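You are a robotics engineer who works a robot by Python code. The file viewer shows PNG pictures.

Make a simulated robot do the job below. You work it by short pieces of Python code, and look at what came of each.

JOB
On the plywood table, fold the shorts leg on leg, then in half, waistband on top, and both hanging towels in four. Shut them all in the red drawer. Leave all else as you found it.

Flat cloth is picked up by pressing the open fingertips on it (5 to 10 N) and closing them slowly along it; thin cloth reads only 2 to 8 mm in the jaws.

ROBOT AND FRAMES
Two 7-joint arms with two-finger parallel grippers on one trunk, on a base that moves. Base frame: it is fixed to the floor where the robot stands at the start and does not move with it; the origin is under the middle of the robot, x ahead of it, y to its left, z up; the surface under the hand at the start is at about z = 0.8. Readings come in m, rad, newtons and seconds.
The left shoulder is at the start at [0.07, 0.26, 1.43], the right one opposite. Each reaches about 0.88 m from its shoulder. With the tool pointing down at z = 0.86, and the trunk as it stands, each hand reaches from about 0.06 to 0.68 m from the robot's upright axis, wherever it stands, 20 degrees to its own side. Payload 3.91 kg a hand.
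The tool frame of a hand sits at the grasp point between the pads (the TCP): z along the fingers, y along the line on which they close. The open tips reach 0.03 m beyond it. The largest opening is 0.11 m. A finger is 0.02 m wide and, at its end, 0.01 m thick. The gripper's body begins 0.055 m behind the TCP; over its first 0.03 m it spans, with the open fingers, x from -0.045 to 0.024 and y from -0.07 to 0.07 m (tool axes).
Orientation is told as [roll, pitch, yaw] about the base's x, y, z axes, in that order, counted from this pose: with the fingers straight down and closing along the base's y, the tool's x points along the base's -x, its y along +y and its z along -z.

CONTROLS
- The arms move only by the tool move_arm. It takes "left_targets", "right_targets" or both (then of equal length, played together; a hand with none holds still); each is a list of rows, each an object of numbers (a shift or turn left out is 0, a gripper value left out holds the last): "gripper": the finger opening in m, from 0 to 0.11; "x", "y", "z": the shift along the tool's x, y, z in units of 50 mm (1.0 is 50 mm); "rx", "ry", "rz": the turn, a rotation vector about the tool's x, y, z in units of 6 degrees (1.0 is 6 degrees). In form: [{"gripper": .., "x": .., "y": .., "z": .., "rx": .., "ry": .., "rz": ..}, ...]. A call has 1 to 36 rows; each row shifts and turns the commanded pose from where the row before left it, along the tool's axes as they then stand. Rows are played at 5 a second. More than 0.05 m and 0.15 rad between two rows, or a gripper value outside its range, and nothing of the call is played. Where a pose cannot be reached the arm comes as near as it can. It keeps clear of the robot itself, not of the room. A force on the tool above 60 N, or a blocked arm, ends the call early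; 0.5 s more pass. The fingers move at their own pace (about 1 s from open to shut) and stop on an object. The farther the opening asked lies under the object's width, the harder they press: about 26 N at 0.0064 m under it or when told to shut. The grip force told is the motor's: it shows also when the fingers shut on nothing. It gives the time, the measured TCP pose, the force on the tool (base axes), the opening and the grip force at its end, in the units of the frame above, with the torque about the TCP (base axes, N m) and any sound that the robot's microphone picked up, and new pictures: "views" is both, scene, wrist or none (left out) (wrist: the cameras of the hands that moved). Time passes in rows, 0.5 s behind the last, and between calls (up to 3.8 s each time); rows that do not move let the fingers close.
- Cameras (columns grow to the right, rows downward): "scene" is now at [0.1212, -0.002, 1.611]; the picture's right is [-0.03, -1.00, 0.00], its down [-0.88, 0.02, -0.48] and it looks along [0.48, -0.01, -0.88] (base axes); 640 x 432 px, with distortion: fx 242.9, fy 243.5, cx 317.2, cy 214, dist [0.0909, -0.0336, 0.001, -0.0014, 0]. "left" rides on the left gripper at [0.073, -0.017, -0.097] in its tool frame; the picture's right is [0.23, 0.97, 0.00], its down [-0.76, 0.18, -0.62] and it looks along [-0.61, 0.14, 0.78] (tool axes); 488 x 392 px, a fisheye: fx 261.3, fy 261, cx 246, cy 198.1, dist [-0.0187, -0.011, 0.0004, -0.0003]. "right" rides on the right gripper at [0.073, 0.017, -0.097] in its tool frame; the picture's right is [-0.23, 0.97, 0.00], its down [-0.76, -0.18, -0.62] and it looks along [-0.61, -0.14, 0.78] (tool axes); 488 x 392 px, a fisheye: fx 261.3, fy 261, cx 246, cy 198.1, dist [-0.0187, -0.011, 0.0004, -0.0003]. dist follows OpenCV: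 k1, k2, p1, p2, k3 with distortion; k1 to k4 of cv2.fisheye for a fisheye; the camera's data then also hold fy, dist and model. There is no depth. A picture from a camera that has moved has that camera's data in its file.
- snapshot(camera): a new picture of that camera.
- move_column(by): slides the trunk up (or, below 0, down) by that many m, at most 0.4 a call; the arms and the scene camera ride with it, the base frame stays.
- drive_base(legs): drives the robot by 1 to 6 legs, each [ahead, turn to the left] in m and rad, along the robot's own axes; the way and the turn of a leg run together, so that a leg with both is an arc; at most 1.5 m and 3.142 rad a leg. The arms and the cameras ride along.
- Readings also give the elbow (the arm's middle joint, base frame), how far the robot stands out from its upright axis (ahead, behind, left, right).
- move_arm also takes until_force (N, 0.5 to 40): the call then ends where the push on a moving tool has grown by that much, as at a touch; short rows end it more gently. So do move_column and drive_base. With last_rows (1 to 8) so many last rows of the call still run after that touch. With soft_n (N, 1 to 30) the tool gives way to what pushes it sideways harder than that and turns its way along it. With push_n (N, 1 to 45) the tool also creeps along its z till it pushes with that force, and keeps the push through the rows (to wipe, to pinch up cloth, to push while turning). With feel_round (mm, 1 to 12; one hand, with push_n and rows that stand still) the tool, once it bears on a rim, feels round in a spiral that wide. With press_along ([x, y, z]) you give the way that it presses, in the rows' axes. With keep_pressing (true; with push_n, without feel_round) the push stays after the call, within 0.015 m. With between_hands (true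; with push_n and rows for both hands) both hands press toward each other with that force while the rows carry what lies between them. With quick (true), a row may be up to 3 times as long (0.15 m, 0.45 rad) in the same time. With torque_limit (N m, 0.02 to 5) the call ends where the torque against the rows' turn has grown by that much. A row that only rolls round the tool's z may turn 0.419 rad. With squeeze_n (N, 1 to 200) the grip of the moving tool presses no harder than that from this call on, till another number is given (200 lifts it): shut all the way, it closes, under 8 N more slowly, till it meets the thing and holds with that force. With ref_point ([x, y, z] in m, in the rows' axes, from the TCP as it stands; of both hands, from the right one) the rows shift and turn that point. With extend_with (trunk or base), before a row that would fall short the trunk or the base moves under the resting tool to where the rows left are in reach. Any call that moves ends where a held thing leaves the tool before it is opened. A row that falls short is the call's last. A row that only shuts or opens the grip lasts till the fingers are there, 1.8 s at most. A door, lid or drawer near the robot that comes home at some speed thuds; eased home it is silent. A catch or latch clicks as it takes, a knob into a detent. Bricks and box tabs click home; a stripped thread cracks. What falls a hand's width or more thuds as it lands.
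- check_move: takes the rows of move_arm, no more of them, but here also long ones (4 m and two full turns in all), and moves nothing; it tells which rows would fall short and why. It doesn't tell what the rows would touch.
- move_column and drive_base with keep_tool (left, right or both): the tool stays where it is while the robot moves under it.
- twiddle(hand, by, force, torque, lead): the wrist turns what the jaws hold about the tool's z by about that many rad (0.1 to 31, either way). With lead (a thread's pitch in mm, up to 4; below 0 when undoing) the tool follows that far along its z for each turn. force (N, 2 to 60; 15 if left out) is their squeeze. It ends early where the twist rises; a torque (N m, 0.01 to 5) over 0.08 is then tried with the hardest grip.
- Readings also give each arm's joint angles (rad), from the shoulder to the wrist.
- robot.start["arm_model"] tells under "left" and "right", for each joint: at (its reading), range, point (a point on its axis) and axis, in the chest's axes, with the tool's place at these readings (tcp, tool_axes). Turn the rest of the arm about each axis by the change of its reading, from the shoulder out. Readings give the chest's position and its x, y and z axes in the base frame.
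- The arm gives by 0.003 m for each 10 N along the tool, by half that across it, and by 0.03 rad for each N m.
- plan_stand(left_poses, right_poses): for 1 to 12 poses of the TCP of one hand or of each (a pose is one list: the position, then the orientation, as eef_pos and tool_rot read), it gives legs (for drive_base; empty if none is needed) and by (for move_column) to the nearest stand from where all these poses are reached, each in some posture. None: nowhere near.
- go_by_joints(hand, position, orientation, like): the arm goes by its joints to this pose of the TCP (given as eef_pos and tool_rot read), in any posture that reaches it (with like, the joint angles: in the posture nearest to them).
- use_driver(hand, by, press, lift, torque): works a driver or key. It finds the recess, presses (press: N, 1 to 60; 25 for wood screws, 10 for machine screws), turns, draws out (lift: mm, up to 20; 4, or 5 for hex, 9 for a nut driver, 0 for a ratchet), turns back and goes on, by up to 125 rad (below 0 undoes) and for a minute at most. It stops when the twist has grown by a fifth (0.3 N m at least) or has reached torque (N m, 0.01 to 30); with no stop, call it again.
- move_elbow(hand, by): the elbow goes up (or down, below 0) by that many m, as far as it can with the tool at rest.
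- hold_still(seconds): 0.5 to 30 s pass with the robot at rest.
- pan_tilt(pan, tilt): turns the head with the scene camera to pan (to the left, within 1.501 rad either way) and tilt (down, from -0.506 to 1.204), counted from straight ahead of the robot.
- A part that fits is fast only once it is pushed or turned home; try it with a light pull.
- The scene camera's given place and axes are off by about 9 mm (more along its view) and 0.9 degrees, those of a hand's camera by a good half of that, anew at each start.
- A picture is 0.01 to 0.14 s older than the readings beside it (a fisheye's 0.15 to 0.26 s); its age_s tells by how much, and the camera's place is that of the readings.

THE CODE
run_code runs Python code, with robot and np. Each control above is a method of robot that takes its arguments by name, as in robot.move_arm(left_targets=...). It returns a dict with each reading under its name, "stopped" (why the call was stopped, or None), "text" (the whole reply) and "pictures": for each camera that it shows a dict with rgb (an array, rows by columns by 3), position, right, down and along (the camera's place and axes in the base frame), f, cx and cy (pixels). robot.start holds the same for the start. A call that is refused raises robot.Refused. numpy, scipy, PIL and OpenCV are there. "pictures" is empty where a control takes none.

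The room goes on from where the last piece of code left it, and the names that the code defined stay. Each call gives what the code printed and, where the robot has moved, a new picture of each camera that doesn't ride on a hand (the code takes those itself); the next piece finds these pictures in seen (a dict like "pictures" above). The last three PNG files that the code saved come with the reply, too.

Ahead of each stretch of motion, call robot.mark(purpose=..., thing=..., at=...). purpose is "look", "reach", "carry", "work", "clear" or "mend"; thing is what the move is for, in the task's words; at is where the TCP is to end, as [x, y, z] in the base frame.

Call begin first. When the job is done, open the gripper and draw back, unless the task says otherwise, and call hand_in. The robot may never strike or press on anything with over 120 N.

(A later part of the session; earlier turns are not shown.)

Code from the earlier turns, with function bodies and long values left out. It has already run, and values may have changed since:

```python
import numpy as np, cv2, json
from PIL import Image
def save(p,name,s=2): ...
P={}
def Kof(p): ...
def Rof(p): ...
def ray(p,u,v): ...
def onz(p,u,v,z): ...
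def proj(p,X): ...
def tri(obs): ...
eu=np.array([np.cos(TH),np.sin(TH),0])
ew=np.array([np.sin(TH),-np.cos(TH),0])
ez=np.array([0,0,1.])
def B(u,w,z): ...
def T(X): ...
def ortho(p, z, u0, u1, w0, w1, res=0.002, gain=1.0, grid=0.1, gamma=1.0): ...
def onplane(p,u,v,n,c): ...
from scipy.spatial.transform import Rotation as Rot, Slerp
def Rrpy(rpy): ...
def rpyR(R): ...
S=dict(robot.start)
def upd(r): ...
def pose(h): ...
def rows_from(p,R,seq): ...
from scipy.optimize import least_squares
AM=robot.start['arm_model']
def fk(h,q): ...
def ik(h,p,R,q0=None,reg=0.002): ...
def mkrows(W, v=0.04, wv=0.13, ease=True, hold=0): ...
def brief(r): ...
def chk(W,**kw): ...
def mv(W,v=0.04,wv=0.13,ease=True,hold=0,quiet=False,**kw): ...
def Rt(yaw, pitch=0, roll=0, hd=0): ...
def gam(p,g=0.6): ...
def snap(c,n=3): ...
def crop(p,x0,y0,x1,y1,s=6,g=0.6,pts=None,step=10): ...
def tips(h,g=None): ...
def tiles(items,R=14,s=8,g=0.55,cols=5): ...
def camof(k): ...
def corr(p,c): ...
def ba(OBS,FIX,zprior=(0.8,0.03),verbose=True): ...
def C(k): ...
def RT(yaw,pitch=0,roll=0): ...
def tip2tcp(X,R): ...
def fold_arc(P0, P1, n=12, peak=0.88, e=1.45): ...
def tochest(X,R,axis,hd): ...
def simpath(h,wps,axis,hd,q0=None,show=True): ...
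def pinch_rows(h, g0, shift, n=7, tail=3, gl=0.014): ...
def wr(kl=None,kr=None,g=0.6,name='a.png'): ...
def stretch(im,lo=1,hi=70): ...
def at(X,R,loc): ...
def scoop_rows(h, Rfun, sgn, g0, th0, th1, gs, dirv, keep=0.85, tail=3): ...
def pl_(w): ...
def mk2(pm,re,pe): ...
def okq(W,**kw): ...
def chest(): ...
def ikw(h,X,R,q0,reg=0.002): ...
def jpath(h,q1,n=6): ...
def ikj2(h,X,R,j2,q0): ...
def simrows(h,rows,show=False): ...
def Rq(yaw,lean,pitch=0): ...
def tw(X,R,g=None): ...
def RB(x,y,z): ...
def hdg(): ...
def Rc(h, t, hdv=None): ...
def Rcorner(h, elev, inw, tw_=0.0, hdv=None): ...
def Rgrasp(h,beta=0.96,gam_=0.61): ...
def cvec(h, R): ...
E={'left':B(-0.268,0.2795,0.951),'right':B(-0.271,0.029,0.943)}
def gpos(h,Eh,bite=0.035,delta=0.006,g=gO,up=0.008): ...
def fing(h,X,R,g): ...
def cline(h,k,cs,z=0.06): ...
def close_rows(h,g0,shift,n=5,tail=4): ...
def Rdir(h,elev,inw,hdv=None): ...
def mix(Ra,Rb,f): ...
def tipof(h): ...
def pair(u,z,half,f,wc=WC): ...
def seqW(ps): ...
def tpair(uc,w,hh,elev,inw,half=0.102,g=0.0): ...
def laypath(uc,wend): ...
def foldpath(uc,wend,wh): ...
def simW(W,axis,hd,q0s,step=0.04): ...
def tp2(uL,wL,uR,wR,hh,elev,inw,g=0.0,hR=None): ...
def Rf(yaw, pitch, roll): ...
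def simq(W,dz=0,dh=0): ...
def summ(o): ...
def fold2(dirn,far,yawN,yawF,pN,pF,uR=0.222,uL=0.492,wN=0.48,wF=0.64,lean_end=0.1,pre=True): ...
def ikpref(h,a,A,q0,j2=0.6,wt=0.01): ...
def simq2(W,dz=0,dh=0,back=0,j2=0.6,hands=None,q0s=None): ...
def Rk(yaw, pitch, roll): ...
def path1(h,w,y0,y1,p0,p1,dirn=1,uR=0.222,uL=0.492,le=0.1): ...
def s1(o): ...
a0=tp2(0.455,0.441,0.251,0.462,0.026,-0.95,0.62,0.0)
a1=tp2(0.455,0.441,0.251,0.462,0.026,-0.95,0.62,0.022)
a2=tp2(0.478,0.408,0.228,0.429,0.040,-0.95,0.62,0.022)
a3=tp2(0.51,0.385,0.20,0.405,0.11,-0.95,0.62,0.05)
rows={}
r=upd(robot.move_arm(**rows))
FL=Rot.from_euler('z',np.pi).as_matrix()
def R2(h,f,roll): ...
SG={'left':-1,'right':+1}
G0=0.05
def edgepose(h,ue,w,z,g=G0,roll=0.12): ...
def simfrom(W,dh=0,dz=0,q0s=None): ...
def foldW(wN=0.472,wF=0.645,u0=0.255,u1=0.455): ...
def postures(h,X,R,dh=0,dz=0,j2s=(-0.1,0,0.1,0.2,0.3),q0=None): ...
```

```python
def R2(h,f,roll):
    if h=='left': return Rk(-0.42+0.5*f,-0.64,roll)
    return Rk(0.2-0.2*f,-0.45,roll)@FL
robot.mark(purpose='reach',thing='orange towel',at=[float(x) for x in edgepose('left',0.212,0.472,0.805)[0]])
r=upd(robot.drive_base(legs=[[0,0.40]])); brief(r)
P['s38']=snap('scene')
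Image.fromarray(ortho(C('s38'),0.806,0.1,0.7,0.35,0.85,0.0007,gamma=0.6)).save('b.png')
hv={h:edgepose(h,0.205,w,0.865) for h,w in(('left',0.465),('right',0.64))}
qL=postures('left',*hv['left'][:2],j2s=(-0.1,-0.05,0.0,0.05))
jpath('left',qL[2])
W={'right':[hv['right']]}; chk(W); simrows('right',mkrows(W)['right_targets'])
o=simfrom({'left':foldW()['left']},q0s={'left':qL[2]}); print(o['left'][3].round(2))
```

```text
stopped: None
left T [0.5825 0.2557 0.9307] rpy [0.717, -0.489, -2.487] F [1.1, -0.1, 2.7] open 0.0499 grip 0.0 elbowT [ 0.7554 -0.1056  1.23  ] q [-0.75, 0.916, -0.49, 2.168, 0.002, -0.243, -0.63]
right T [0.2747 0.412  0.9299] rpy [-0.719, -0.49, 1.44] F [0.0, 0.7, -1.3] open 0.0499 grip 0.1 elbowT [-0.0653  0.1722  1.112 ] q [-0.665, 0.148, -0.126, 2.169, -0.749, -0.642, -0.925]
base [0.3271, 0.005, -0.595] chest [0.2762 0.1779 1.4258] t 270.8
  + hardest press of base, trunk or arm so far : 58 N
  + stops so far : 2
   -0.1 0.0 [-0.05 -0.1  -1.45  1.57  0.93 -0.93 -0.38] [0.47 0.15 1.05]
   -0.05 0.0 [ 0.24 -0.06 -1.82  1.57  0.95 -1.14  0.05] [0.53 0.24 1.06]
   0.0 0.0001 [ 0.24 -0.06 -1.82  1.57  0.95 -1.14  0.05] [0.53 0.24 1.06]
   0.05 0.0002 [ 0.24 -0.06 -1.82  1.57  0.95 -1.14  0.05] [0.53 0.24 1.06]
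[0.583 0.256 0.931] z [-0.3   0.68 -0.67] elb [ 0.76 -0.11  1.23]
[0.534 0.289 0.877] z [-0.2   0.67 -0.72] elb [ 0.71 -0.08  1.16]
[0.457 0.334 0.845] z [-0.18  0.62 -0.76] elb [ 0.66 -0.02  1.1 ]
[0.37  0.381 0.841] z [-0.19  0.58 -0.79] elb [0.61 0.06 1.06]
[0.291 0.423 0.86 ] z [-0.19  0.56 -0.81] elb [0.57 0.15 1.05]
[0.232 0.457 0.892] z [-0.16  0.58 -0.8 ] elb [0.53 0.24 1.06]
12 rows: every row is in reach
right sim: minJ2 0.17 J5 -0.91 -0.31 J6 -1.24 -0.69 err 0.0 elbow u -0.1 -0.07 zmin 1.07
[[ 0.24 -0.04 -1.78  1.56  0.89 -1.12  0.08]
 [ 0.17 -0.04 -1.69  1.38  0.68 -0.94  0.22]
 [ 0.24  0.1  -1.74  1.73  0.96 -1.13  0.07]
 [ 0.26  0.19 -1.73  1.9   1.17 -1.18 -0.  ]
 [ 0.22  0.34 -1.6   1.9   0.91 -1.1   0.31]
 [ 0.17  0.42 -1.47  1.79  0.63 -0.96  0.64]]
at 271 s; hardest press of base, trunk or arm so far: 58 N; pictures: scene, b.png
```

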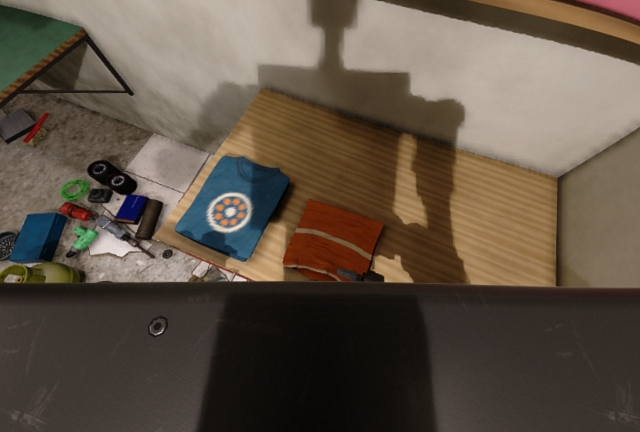

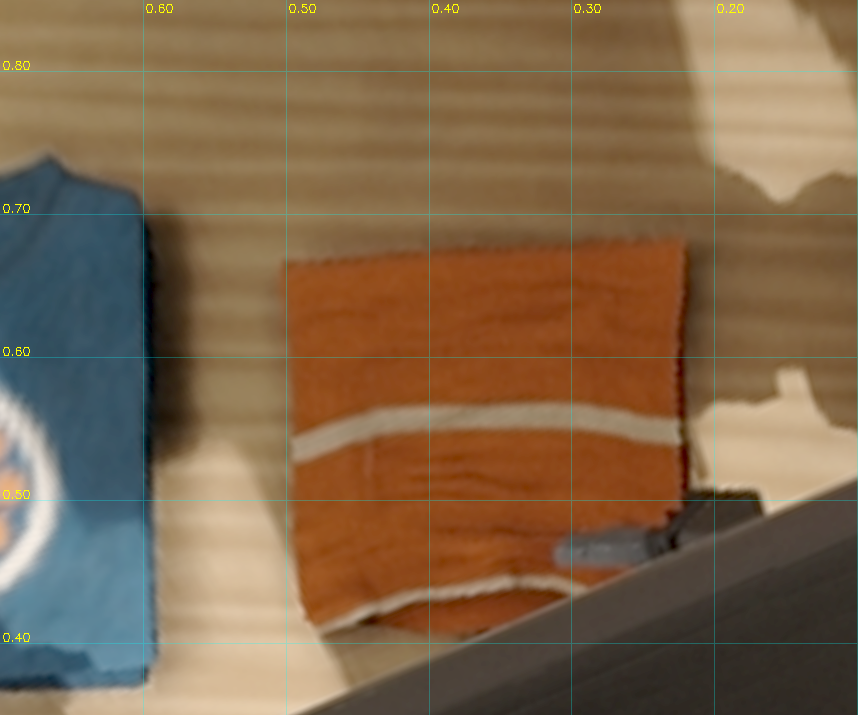

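```python
def handpts(h,g=0.05):
    s=-1 if h=='left' else 1
    return np.array([(0.024,0.07,-0.055),(0.024,-0.07,-0.055),(-0.045,0.07,-0.055),(-0.045,-0.07,-0.055),(0.1,s*0.017+0.025,-0.09),(0.1,s*0.017-0.025,-0.09),(0.01,g/2+0.01,0.03),(0.01,-g/2-0.01,0.03),(-0.01,g/2+0.01,0.03),(-0.01,-g/2-0.01,0.03)])
def jlow(h,q1,n=11):
    c,Hc=chest(); q0=np.array(S[h+'_joint angles'])
    for f in np.linspace(0,1,n):
        a,A,pts=fk(h,q0+(q1-q0)*f); X=(Hc@(a[:,None]+A@handpts(h).T)).T+c; i=X[:,2].argmin(); print(T(Hc@a+c).round(3),'low',i,T(X[i]).round(3))
hv['left']=edgepose('left',0.205,0.455,0.90)
qL=postures('left',*hv['left'][:2],j2s=(-0.09,-0.07))
jlow('left',qL[1])
o=simfrom({'left':foldW()['left']},q0s={'left':qL[1]}); print(o['left'][3].round(2))
```

```text
-0.09 0.0 [ 0.15 -0.1  -1.76  1.66  1.26 -1.14 -0.36] [0.5  0.21 1.06]
   -0.07 0.0001 [ 0.15 -0.1  -1.76  1.66  1.26 -1.14 -0.36] [0.5  0.21 1.06]
[0.583 0.256 0.931] low 7 [0.57  0.25  0.886]
[0.567 0.274 0.906] low 7 [0.552 0.269 0.862]
[0.543 0.294 0.885] low 7 [0.525 0.29  0.842]
[0.512 0.316 0.869] low 7 [0.491 0.312 0.827]
[0.475 0.339 0.859] low 7 [0.452 0.335 0.818]
[0.433 0.362 0.856] low 7 [0.408 0.358 0.817]
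[0.39  0.384 0.86 ] low 7 [0.362 0.381 0.822]
[0.347 0.405 0.87 ] low 7 [0.317 0.401 0.834]
[0.305 0.422 0.886] low 7 [0.274 0.418 0.851]
[0.267 0.437 0.905] low 7 [0.235 0.433 0.871]
[0.232 0.447 0.927] low 7 [0.2   0.444 0.893]
[[ 0.11 -0.05 -1.61  1.56  0.91 -1.03 -0.14]
 [ 0.06 -0.06 -1.54  1.37  0.7  -0.87  0.03]
 [ 0.09  0.08 -1.55  1.74  0.94 -1.05 -0.13]
 [ 0.09  0.17 -1.5   1.9   1.09 -1.11 -0.17]
 [ 0.06  0.3  -1.37  1.91  0.85 -1.05  0.15]
 [ 0.02  0.38 -1.25  1.79  0.57 -0.91  0.47]]
at 271 s; hardest press of base, trunk or arm so far: 58 N; pictures: none, as the robot has not moved
```

```python
hv['left']=edgepose('left',0.205,0.458,0.875)
mid=(B(0.44,0.36,0.965),mix(pose('left')[1],hv['left'][1],0.3),G0)
W={'left':[mid],'right':[hv['right']]}
o=simfrom(W); print(o['left'][3].round(2))
if chk(W):
    mv(W)
    qL=postures('left',*hv['left'][:2],j2s=(-0.1,-0.07))
    jlow('left',qL[1],7)
```

```text
[[-0.57  0.36 -0.65  2.3   0.07 -0.85 -0.82]]
12 rows: every row is in reach
stopped: None
left T [0.4396 0.3596 0.9652] rpy [0.574, -0.578, -2.22] F [1.0, -0.2, 2.8] open 0.0499 grip 0.1 elbowT [ 0.5817 -0.0622  1.108 ] q [-0.567, 0.358, -0.649, 2.297, 0.063, -0.85, -0.827]
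right T [0.2233 0.6224 0.8947] rpy [-0.133, 0.45, 2.292] F [0.0, 0.6, -0.2] open 0.0499 grip 0.0 elbowT [-0.0991  0.4317  1.094 ] q [-0.017, 0.559, -0.674, 1.981, -0.274, -1.234, -1.81]
base [0.327, 0.005, -0.595] chest [0.2766 0.1772 1.4258] t 273.8
  + left joints allow a turn about the tool's z of : [2.094, -3.84]
  + right joints allow a turn about the tool's z of : [2.443, -2.793]
  + hardest press of base, trunk or arm so far : 58 N
  + stops so far : 2
   -0.1 0.0 [-0.05 -0.1  -1.48  1.6   1.01 -0.95 -0.43] [0.47 0.15 1.05]
   -0.07 0.0 [ 0.21 -0.07 -1.8   1.6   1.06 -1.13 -0.09] [0.52 0.23 1.06]
[0.44  0.359 0.965] low 7 [0.42  0.352 0.923]
[0.391 0.384 0.946] low 7 [0.365 0.376 0.907]
[0.34  0.404 0.932] low 7 [0.31  0.395 0.897]
[0.295 0.417 0.922] low 7 [0.262 0.408 0.89 ]
[0.259 0.427 0.915] low 7 [0.226 0.417 0.883]
[0.238 0.436 0.908] low 7 [0.204 0.429 0.875]
[0.232 0.451 0.902] low 7 [0.2   0.447 0.868]
at 274 s; hardest press of base, trunk or arm so far: 58 N; pictures: scene
```

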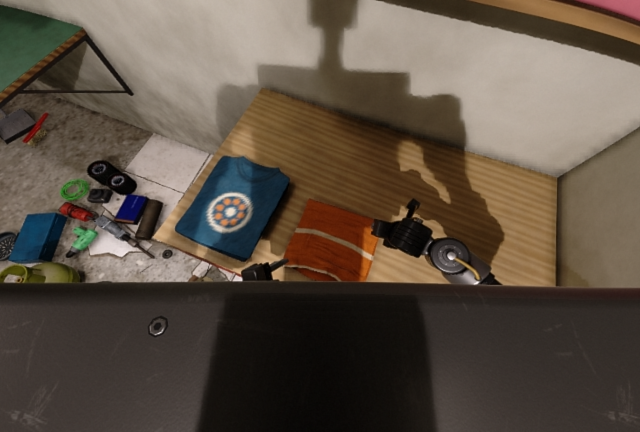

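```python
def rpyof(R): 
    return [float(x) for x in Rot.from_matrix(R@Rrpy([0,0,0]).T).as_euler('xyz')]
print(rpyof(pose('left')[1]),S['left_tool_rot'])
q=(qL[0]+qL[1])/2
r=upd(robot.go_by_joints(hand='left',position=[float(x) for x in hv['left'][0]],orientation=rpyof(hv['left'][1]),like=[float(x) for x in qL[1]])); brief(r)
wr('l38','r40')
Image.fromarray(np.hstack([ortho(C(k),0.803,0.14,0.36,0.38,0.74,0.0004,gamma=0.6,grid=0.02) for k in('l38','r40')])).save('c.png')
```

```text
[0.5739999999999998, -0.5779999999999997, -2.2199999999999998] [0.574, -0.578, -2.22]
stopped: None
left T [0.2322 0.4505 0.9016] rpy [0.148, -0.639, -1.501] F [0.9, -0.1, 2.7] open 0.0499 grip 0.2 elbowT [0.5141 0.2182 1.055 ] q [0.176, -0.068, -1.77, 1.597, 1.065, -1.108, -0.131]
right T [0.2232 0.6227 0.8946] rpy [-0.134, 0.448, 2.29] F [0.0, 0.6, -0.4] open 0.0499 grip 0.1 elbowT [-0.0985  0.4308  1.094 ] q [-0.019, 0.559, -0.672, 1.981, -0.278, -1.234, -1.808]
base [0.327, 0.005, -0.595] chest [0.276  0.1777 1.4257] t 276.1
  + hardest press of base, trunk or arm so far : 58 N
  + stops so far : 2
at 276 s; hardest press of base, trunk or arm so far: 58 N; pictures: scene, a.png, c.png
```

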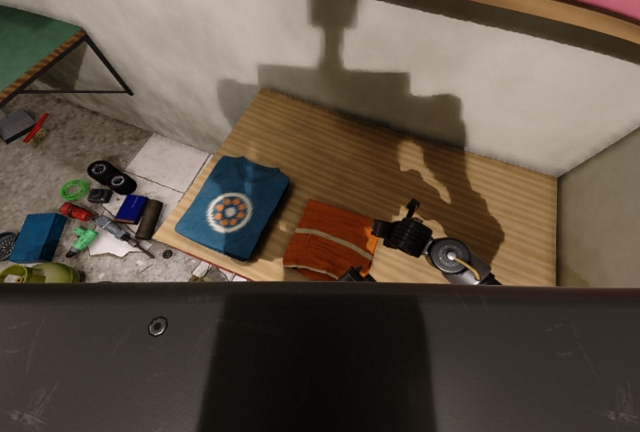

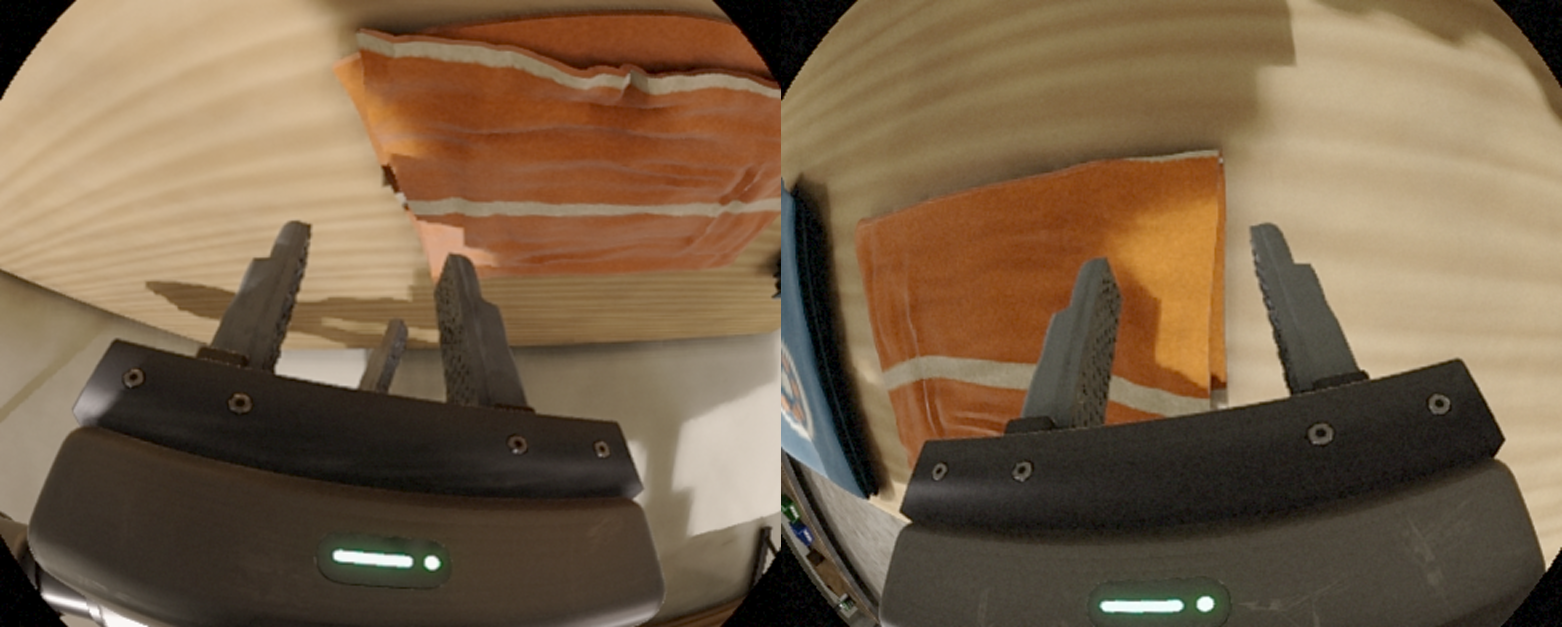

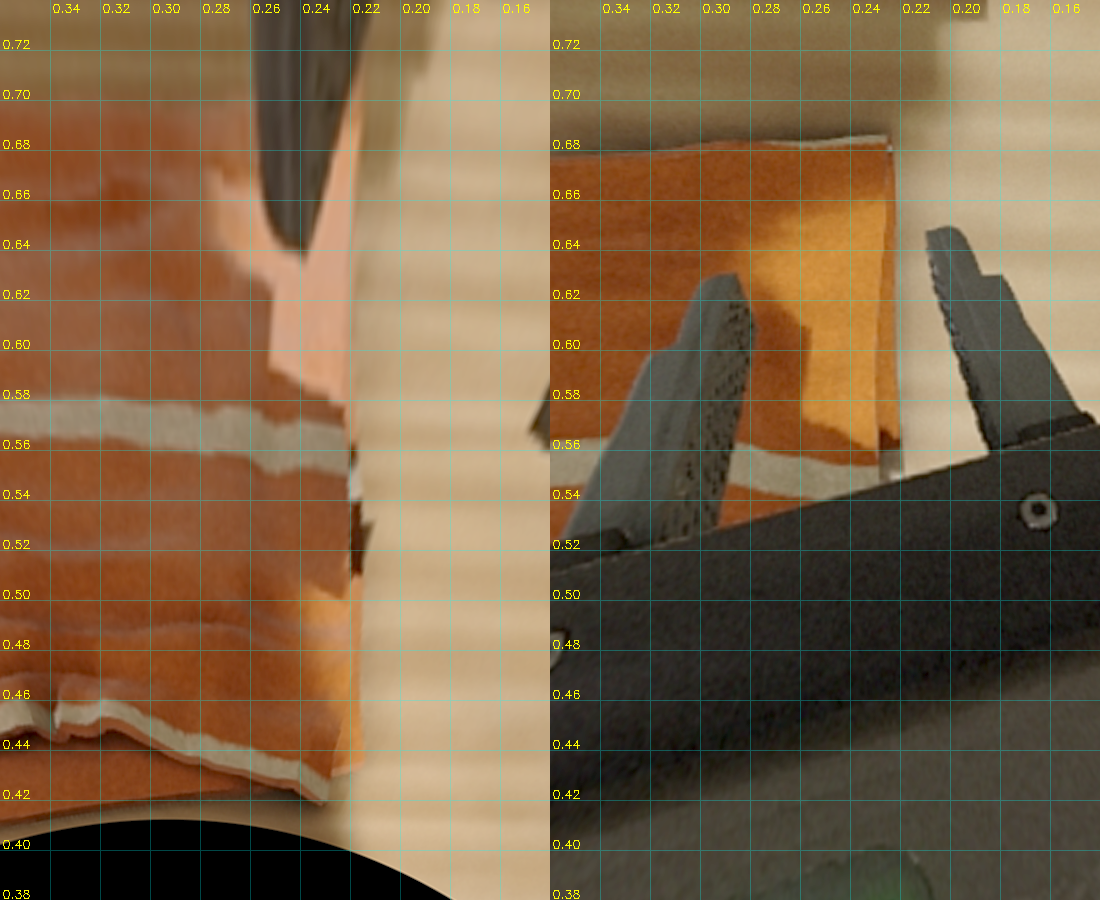

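```python
TH0=0.095
W={'left':[edgepose('left',0.208,0.464,0.809,roll=TH0)],'right':[edgepose('right',0.2155,0.647,0.808,roll=TH0)]}
rows=mkrows(W,v=0.025)
for h in E: simrows(h,rows[h+'_targets'])
if chk(W,v=0.025):
    robot.mark(purpose='reach',thing='orange towel',at=[float(x) for x in W['left'][0][0]])
    mv(W,v=0.025,quiet=True)
    F0={h:np.array(S[h+'_wrist_force']) for h in E}
    r=upd(robot.move_arm(left_targets=[{}]*5,right_targets=[{}]*5,push_n=7)); brief(r)
    for h in E:
        p,R=pose(h); print(h,'outer',T(p+R@[0,SG[h]*0.025,0.03]),'inner',T(p+R@[0,-SG[h]*0.025,0.03]),np.array(S[h+'_wrist_force'])-F0[h])
    wr('l39','r41')
```

```text
left sim: minJ2 -0.06 J5 0.69 0.98 J6 -1.08 -0.91 err 0.0 elbow u 0.52 0.52 zmin 1.05
right sim: minJ2 0.54 J5 -0.22 -0.03 J6 -1.22 -1.11 err 0.0 elbow u -0.1 -0.08 zmin 1.09
4 rows: every row is in reach
stopped: None
left T [0.2355 0.4583 0.8337] rpy [0.12, -0.63, -1.492] F [0.8, 0.4, 4.4] open 0.0502 grip 0.1 elbowT [0.5138 0.193  1.051 ] q [0.098, -0.044, -1.588, 1.395, 0.672, -0.908, 0.108]
right T [0.2356 0.6316 0.8344] rpy [-0.11, 0.447, 2.299] F [-1.9, 1.7, 5.2] open 0.0502 grip 0.3 elbowT [-0.0783  0.4547  1.092 ] q [0.086, 0.541, -0.888, 1.749, -0.044, -1.1, -1.883]
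base [0.327, 0.005, -0.595] chest [0.2759 0.1767 1.4258] t 278.7
  + left_mean force : [1.07, -0.1, 3.6]
  + right_mean force : [-0.96, 1.15, 2.75]
  + left joints allow a turn about the tool's z of : [3.142, -0.873]
  + right joints allow a turn about the tool's z of : [2.443, -2.793]
  + hardest press of base, trunk or arm so far : 58 N
  + stops so far : 2
left outer [0.2076 0.4651 0.8072] inner [0.2529 0.4857 0.8121] [-0.3  0.6  1.4]
right outer [0.2164 0.6488 0.805 ] inner [0.2652 0.6389 0.81  ] [-2.2  1.3  5.2]
at 279 s; hardest press of base, trunk or arm so far: 58 N; pictures: scene, a.png
```

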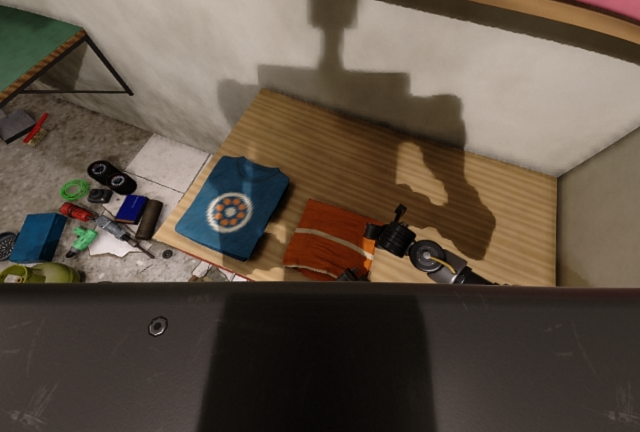

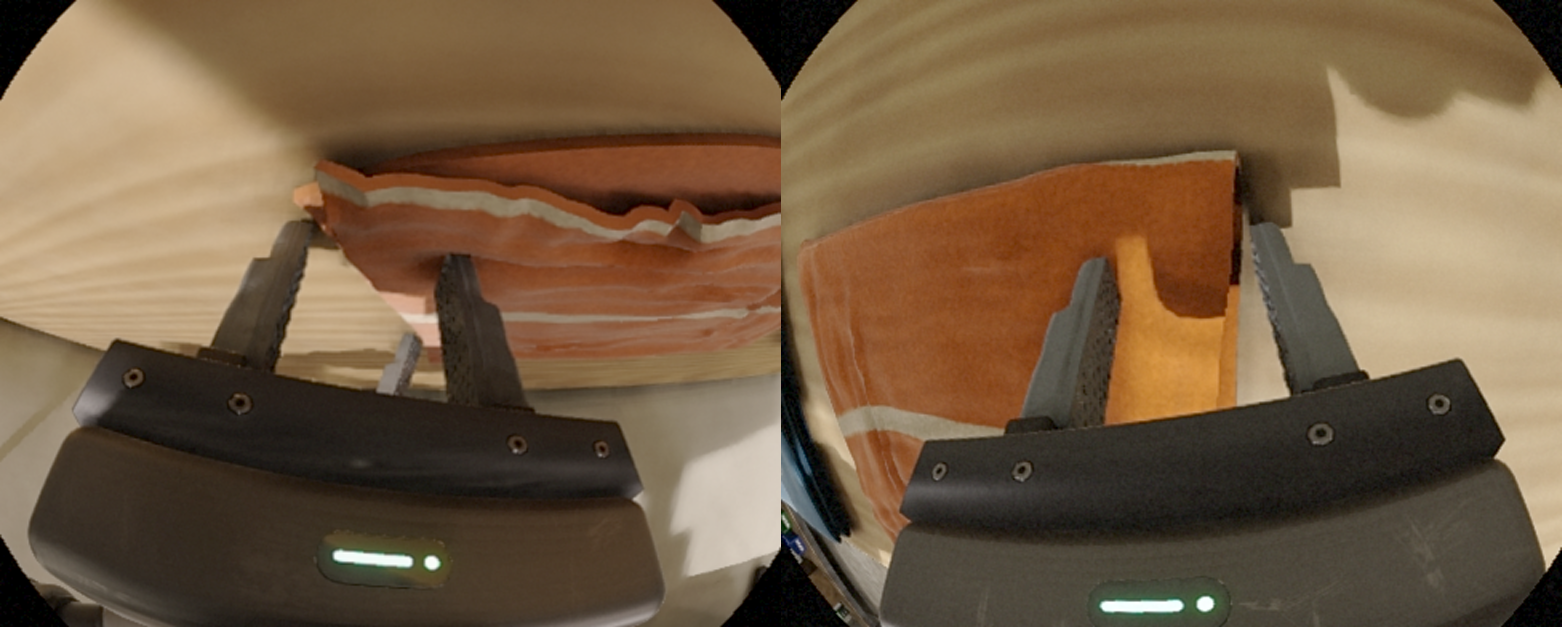

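```python
Image.fromarray(np.hstack([crop(P['l39'],160,90,320,200,s=5,g=0.7),crop(P['r41'],170,85,330,195,s=5,g=0.7)])).save('c.png')
print(r['text'])
```

```text
clock: 278.7
left_eef_pos: [0.4471, -0.2561, 0.8337]
left_tool_rot: [0.12, -0.63, -1.492]
left_wrist_force: [0.8, 0.4, 4.4]
left_mean force: [1.07, -0.1, 3.6]
left_ft_torque: [0.23, 0.12, -0.05]
left_opening: 0.0502
left_grip_force: 0.1
left_joint angles: [0.098, -0.044, -1.588, 1.395, 0.672, -0.908, 0.108]
left_elbow: [0.536, 0.118, 1.051]
right_eef_pos: [0.5416, -0.4014, 0.8344]
right_tool_rot: [-0.11, 0.447, 2.299]
right_wrist_force: [-1.9, 1.7, 5.2]
right_mean force: [-0.96, 1.15, 2.75]
right_ft_torque: [-0.1, 0.04, -0.02]
right_opening: 0.0502
right_grip_force: 0.3
right_joint angles: [0.086, 0.541, -0.888, 1.749, -0.044, -1.1, -1.883]
right_elbow: [0.182, -0.424, 1.092]
left joints allow a turn about the tool's z of: [3.142, -0.873]
right joints allow a turn about the tool's z of: [2.443, -2.793]
trunk travel left (down, up): [-0.936, 0.004]
robot x, y, heading: [0.327, 0.005, -0.595]
stands out: [0.44, 0.28, 0.32, 0.52]
chest position: [0.3276, 0.0021, 1.4258]
chest axes: [[0.827, -0.5621, 0.0006], [0.5621, 0.827, -0.0001], [-0.0004, 0.0004, 1.0]]
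head pan, tilt: [0.0, 1.152]
hardest press of base, trunk or arm so far: 58 N
stops so far: 2
at 279 s; hardest press of base, trunk or arm so far: 58 N; pictures: c.png
```

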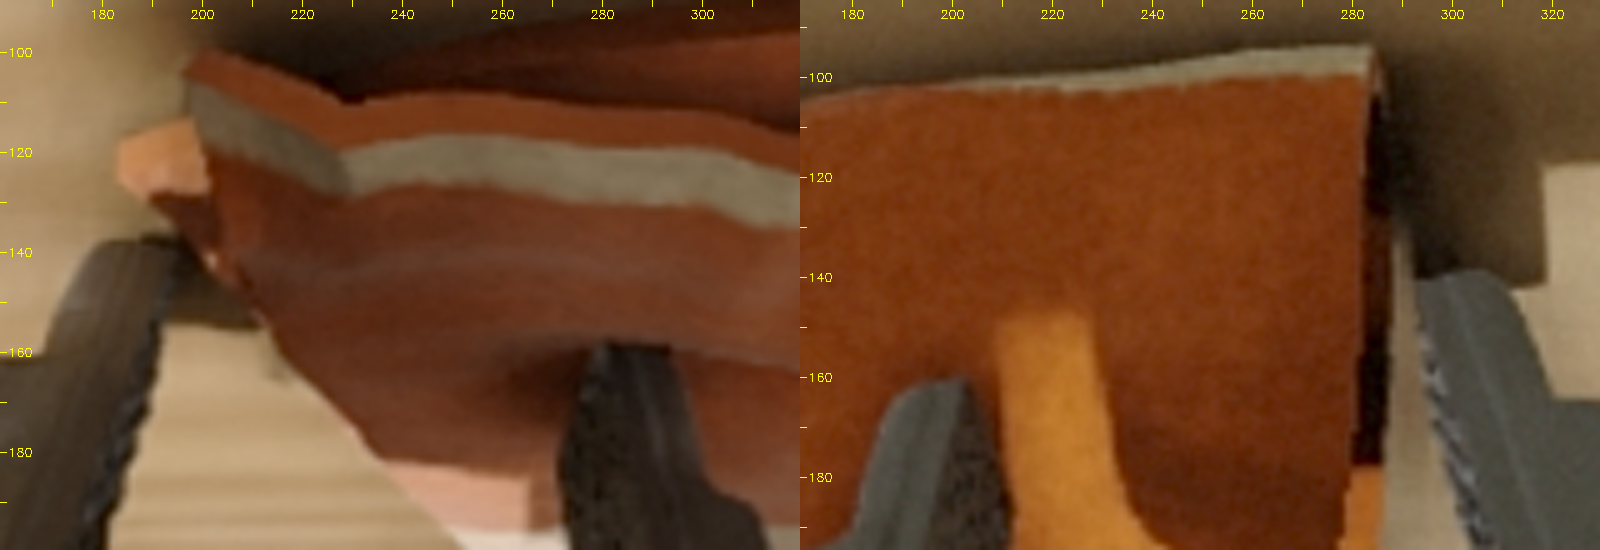

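```python
def scoop2(h,th0=TH0,th1=0.2,gs=(0.046,0.041,0.036,0.031,0.026,0.021,0.016),Rf_=None,sg=None,hold=3,g0=G0):
    Rf_=Rf_ or (lambda th:R2(h,0,th)); sg=sg or SG[h]
    d=-sg*Rf_(0)[:,1]; d=d-ez*d[2]; d/=np.linalg.norm(d)
    return [{}]*hold+scoop_rows(h,Rf_,sg,g0,th0,th1,list(gs),d,keep=0.85,tail=4)
rows={h+'_targets':scoop2(h) for h in E}
for h in E: simrows(h,rows[h+'_targets'])
print(robot.check_move(**rows)['text'])
robot.mark(purpose='reach',thing='orange towel',at=[float(x) for x in pose('left')[0]+eu*0.015])
r=upd(robot.move_arm(**rows,push_n=8)); brief(r)
print([T(tipof(h)) for h in E])
wr('l40','r42')
```

```text
left sim: minJ2 -0.07 J5 0.67 0.82 J6 -0.93 -0.91 err 0.0 elbow u 0.51 0.51 zmin 1.05
right sim: minJ2 0.54 J5 -0.12 -0.05 J6 -1.1 -0.99 err 0.0 elbow u -0.08 -0.08 zmin 1.09
every row is in reach
stopped: None
left T [0.2434 0.4645 0.8337] rpy [0.248, -0.628, -1.564] F [2.3, -1.4, 10.7] open 0.007 grip 23.3 elbowT [0.5059 0.2033 1.053 ] q [0.124, -0.073, -1.667, 1.34, 0.822, -0.913, 0.021]
right T [0.2452 0.6303 0.8342] rpy [-0.23, 0.445, 2.244] F [-0.9, 1.1, 8.7] open 0.0109 grip 26.2 elbowT [-0.0828  0.447   1.091 ] q [0.056, 0.539, -0.834, 1.742, -0.103, -0.984, -1.826]
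base [0.3271, 0.005, -0.595] chest [0.276  0.1764 1.4257] t 282.4
  + left_mean force : [2.29, -0.95, 11.08]
  + right_mean force : [-1.12, 0.17, 8.36]
  + left joints allow a turn about the tool's z of : [3.142, -0.698]
  + right joints allow a turn about the tool's z of : [2.443, -2.618]
  + hardest press of base, trunk or arm so far : 58 N
  + stops so far : 2
[array([0.2404, 0.4829, 0.8102]), array([0.2532, 0.6422, 0.8078])]
at 282 s; hardest press of base, trunk or arm so far: 58 N; pictures: scene, a.png
```

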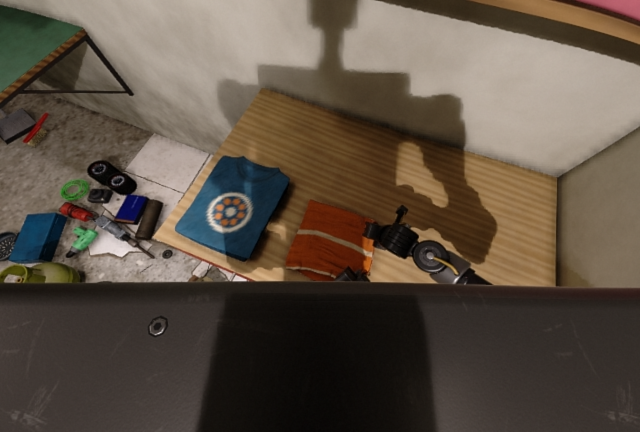

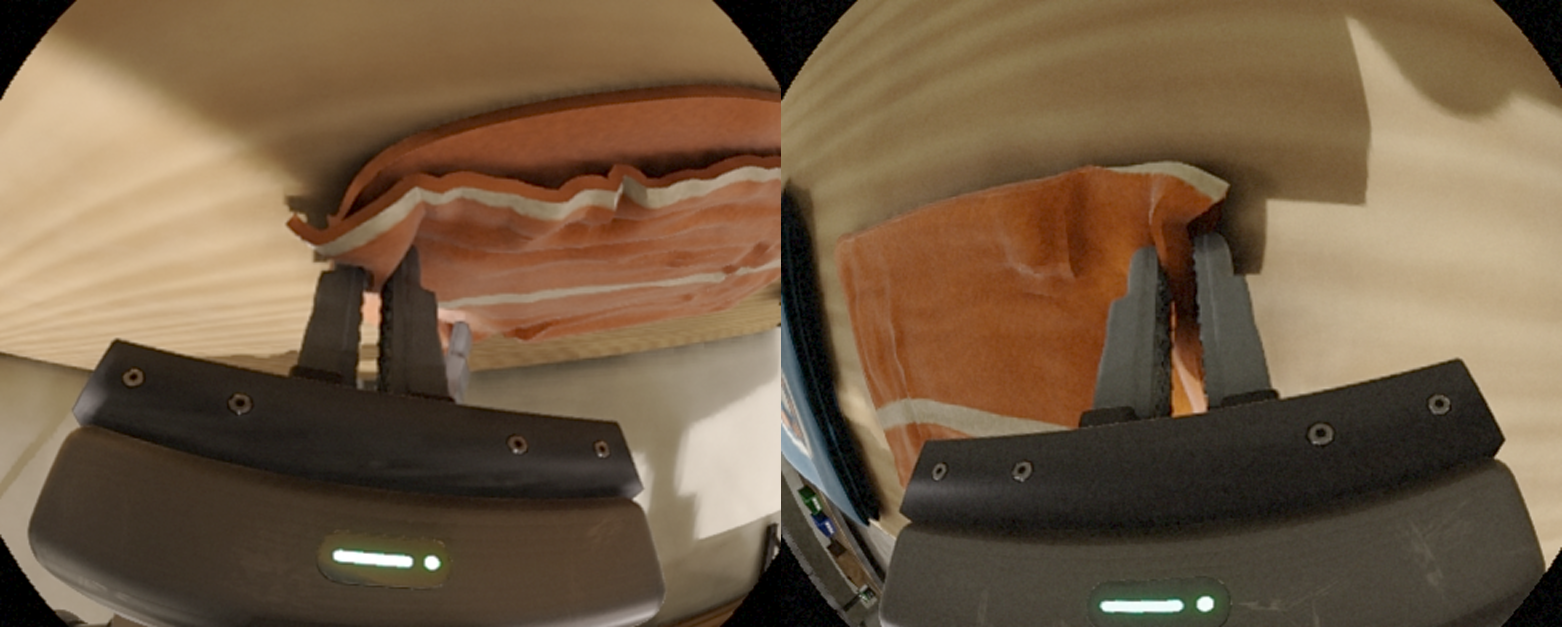

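```python
P['l40']=snap('left',5); P['r42']=snap('right',5)
Image.fromarray(np.hstack([crop(P['l40'],165,85,295,225,s=6,g=0.55),crop(P['r42'],180,85,310,225,s=6,g=0.55)])).save('c.png')
P['s39']=snap('scene')
Image.fromarray(ortho(C('s39'),0.806,0.1,0.6,0.35,0.75,0.0006,gamma=0.6)).save('b.png')
```

```text
at 282 s; hardest press of base, trunk or arm so far: 58 N; pictures: c.png, b.png
```

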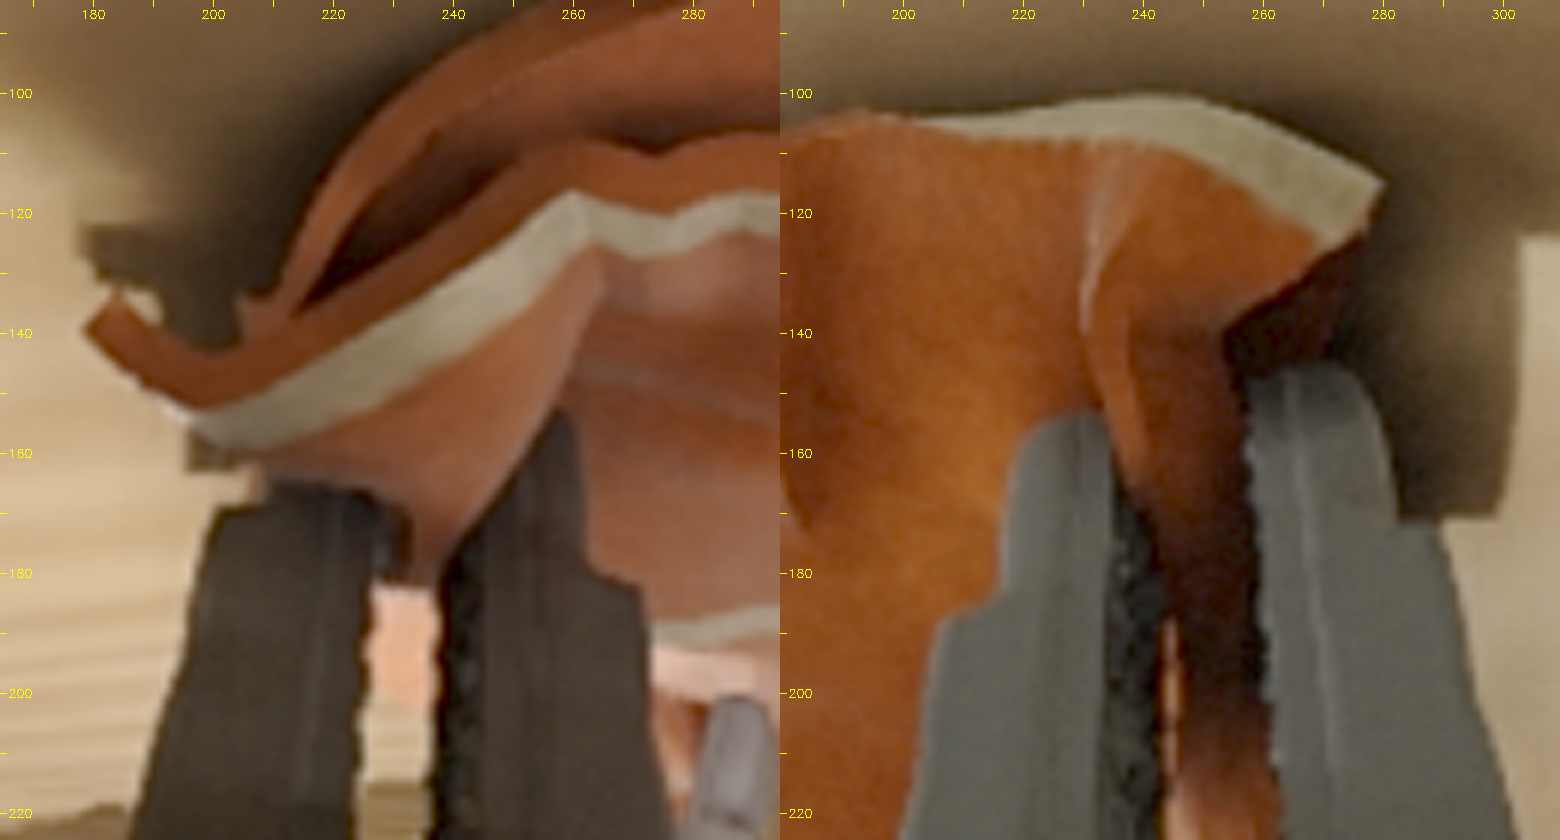

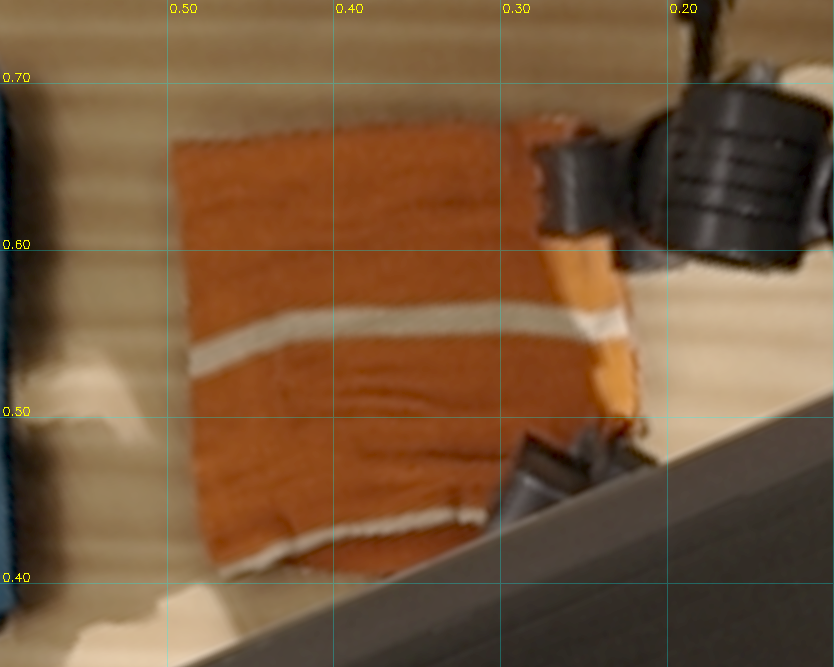

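```python
def arcW(ends,Rfun,th_start=0.2,le=-0.15,zend=0.824,peak=0.085):
    W={}
    for h in ends:
        t0=T(tipof(h)); t1=np.array([*ends[h],zend]); W[h]=[]
        for f,hz in[(0.07,0.42),(0.25,0.83),(0.5,1.0),(0.78,0.80),(1.0,0)]:
            X=t0+(t1-t0)*f; X[2]=zend if f==1 else 0.808+peak*hz
            W[h].append(tw(B(*X),Rfun(h,f,th_start+(le-th_start)*min(1,f*1.15)),0.0))
    return W
W=arcW({'left':(0.449,0.466),'right':(0.453,0.630)},R2)
rows=mkrows(W,v=0.025)
for h in E: simrows(h,rows[h+'_targets'])
for h in E:
    p,R,_=W[h][-1]; X=p+handpts(h,0.01)@R.T; print(h,[T(x).round(3).tolist() for x in X[:6]])
if chk(W,v=0.025):
    robot.mark(purpose='work',thing='orange towel',at=[float(x) for x in W['left'][-1][0]])
    mv(W,v=0.025)
    wr('l41','r43')
    P['s40']=snap('scene')
    Image.fromarray(ortho(C('s40'),0.81,0.15,0.65,0.35,0.75,0.0006,gamma=0.6)).save('b.png')
```

```text
left sim: minJ2 -0.06 J5 0.52 1.16 J6 -1.14 -0.9 err 0.0 elbow u 0.51 0.67 zmin 1.05
right sim: minJ2 -0.06 J5 -0.18 -0.07 J6 -1.66 -1.04 err 0.0 elbow u -0.08 0.18 zmin 1.08
left [[0.52, 0.39, 0.867], [0.382, 0.401, 0.888], [0.531, 0.445, 0.908], [0.393, 0.456, 0.928], [0.45, 0.314, 0.859], [0.401, 0.317, 0.866]]
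right [[0.397, 0.615, 0.92], [0.535, 0.615, 0.9], [0.392, 0.553, 0.891], [0.531, 0.553, 0.87], [0.434, 0.668, 0.98], [0.484, 0.668, 0.973]]
13 rows: every row is in reach
stopped: None
left T [0.4507 0.4483 0.8462] rpy [-0.182, -0.63, -0.81] F [1.3, -1.3, 6.2] open 0.0065 grip 21.9 elbowT [0.6699 0.1215 1.068 ] q [0.066, 0.414, -1.321, 1.796, 0.517, -0.894, 0.616]
right T [0.4571 0.6172 0.8463] rpy [0.173, 0.44, 2.222] F [-0.5, 1.1, 2.7] open 0.0088 grip 22.5 elbowT [0.188  0.5001 1.104 ] q [0.513, -0.066, -1.216, 1.107, -0.084, -1.503, -1.555]
base [0.327, 0.005, -0.595] chest [0.2753 0.1771 1.4257] t 285.4
  + left joints allow a turn about the tool's z of : [4.712, -3.142]
  + right joints allow a turn about the tool's z of : [1.396, -3.142]
  + hardest press of base, trunk or arm so far : 58 N
  + stops so far : 2
at 285 s; hardest press of base, trunk or arm so far: 58 N; pictures: scene, a.png, b.png
```

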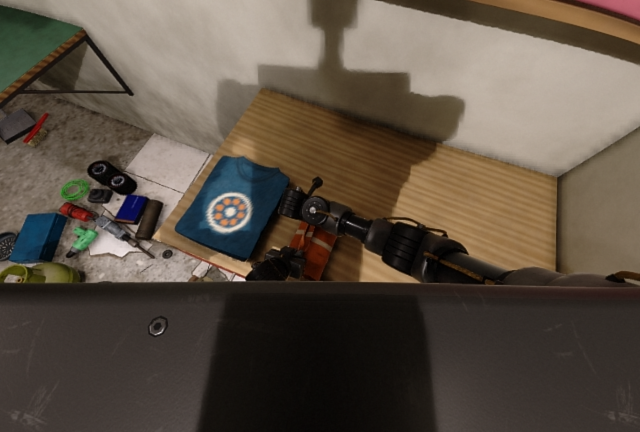

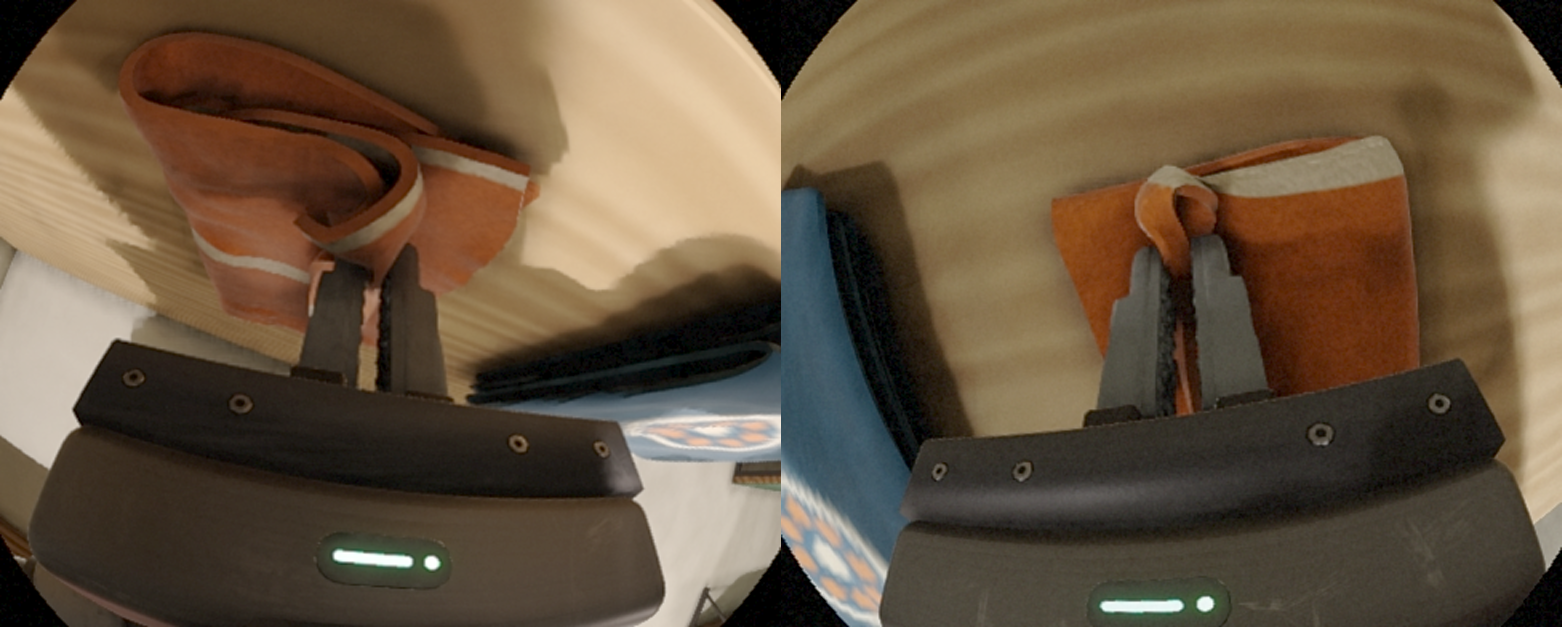

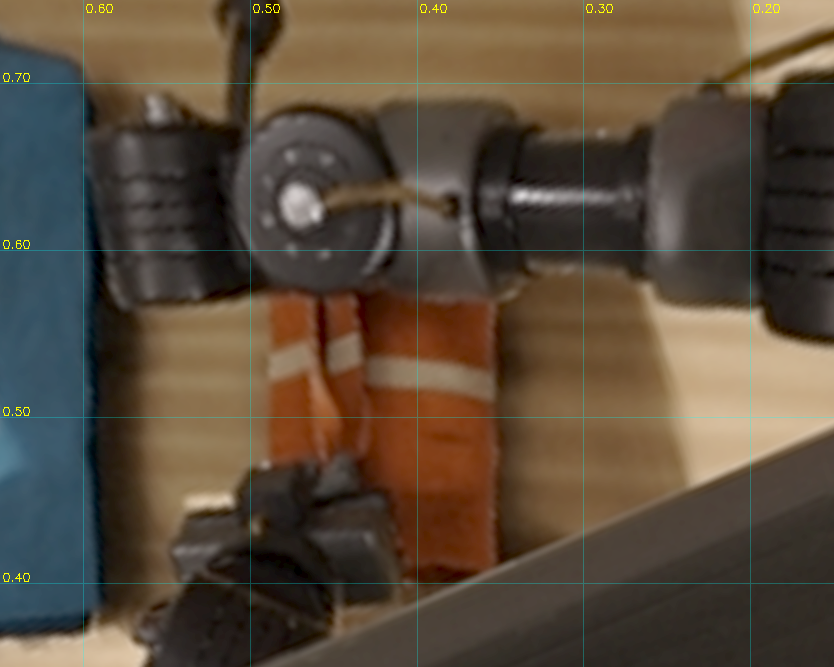

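```python
def strokeseq(h,Rfun,sg,d,dist=0.056,g1=0.05,th0=-0.15,th1=0.0,dz=-0.003,lift=0.05):
    p,R=pose(h); g0=S[h+'_opening']; o=p+R@np.array([0,sg*g0/2,0.03]); seq=[]
    for g,s,z,f in[(0.02,0,0,0.25),(0.035,0,0,0.5),(g1,0.04,0,0.8),(g1,0.2,0.3,1),(g1,0.42,0.7,1),(g1,0.64,1,1),(g1,0.85,1,1),(g1,1,0.6,1)]:
        Q=Rfun(th0+(th1-th0)*f); seq.append((at(o+d*dist*s+ez*dz*z,Q,[0,sg*g/2,0.03]),Q,g))
    pe,Q,_=seq[-1]
    seq+=[(pe+ez*lift*0.3+d*0.003,Q,g1),(pe+ez*lift*0.75,Q,g1),(pe+ez*lift-d*0.005,Q,g1)]
    return seq
dv=eu*np.cos(0.06)-ew*np.sin(0.06)
sq={h:strokeseq(h,(lambda th,h=h:R2(h,1,th)),SG[h],dv,th1=0.03 if h=='left' else -0.05) for h in E}
rows={h+'_targets':rows_from(*pose(h),sq[h]) for h in E}
for h in E: simrows(h,rows[h+'_targets'])
t=robot.check_move(**rows)['text']; print(t)
if t.startswith('every'):
    robot.mark(purpose='work',thing='orange towel',at=[float(x) for x in sq['left'][-1][0]])
    r=upd(robot.move_arm(**rows)); brief(r)
    wr('l42','r44')
    P['s41']=snap('scene')
    Image.fromarray(ortho(C('s41'),0.81,0.15,0.65,0.35,0.75,0.0006,gamma=0.6)).save('b.png')
```

```text
left sim: minJ2 0.39 J5 0.59 0.84 J6 -1.07 -0.91 err 0.0 elbow u 0.66 0.71 zmin 1.07
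right sim: minJ2 -0.25 J5 -0.08 -0.05 J6 -1.5 -1.31 err 0.0 elbow u 0.19 0.25 zmin 1.1
right hand would fall short: row 7 (row 7: the arm would meet the robot's body; short by 0.007 m and 0.0 rad; another posture of the arm reaches the last pose; with extend_with the robot looks for a place from which the rows are in reach)
at 285 s; hardest press of base, trunk or arm so far: 58 N; pictures: scene
```

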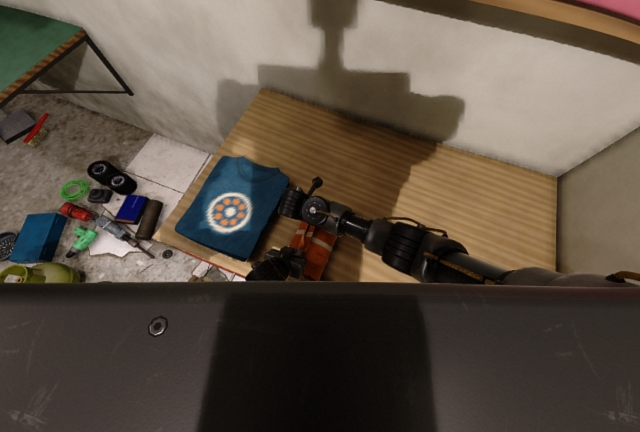

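```python
def strokeseq(h,Rfun,sg,d,dist=0.056,g1=0.05,th0=-0.15,th1=0.0,dz=-0.003,lift=0.05,back=0.005):
    p,R=pose(h); g0=S[h+'_opening']; o=p+R@np.array([0,sg*g0/2,0.03]); seq=[]
    for g,s,z,f in[(0.02,0,0,0.15),(0.035,0,0,0.35),(g1,0.04,0,0.55),(g1,0.2,0.3,0.7),(g1,0.42,0.7,0.8),(g1,0.64,1,0.9),(g1,0.85,1,1),(g1,1,0.6,1)]:
        Q=Rfun(th0+(th1-th0)*f); seq.append((at(o+d*dist*s+ez*dz*z,Q,[0,sg*g/2,0.03]),Q,g))
    pe,Q,_=seq[-1]
    seq+=[(pe+ez*lift*0.3+d*0.002,Q,g1),(pe+ez*lift*0.75-d*back*0.3,Q,g1),(pe+ez*lift-d*back,Q,g1)]
    return seq
for th1 in(0.1,0.2,0.3):
    sq={h:strokeseq(h,(lambda th,h=h:R2(h,1,th)),SG[h],dv,th1=0.1 if h=='left' else th1,g1=0.045) for h in E}
    rows={h+'_targets':rows_from(*pose(h),sq[h]) for h in E}
    simrows('right',rows['right_targets']); print(robot.check_move(**rows)['text'])
```

```text
right sim: minJ2 -0.13 J5 -0.07 -0.01 J6 -1.47 -1.25 err 0.0 elbow u 0.18 0.21 zmin 1.1
every row is in reach
right sim: minJ2 -0.07 J5 -0.07 0.01 J6 -1.46 -1.19 err 0.0 elbow u 0.16 0.19 zmin 1.1
every row is in reach
right sim: minJ2 -0.04 J5 -0.07 0.05 J6 -1.45 -1.11 err 0.0 elbow u 0.15 0.18 zmin 1.09
every row is in reach
at 285 s; hardest press of base, trunk or arm so far: 58 N; pictures: scene
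```

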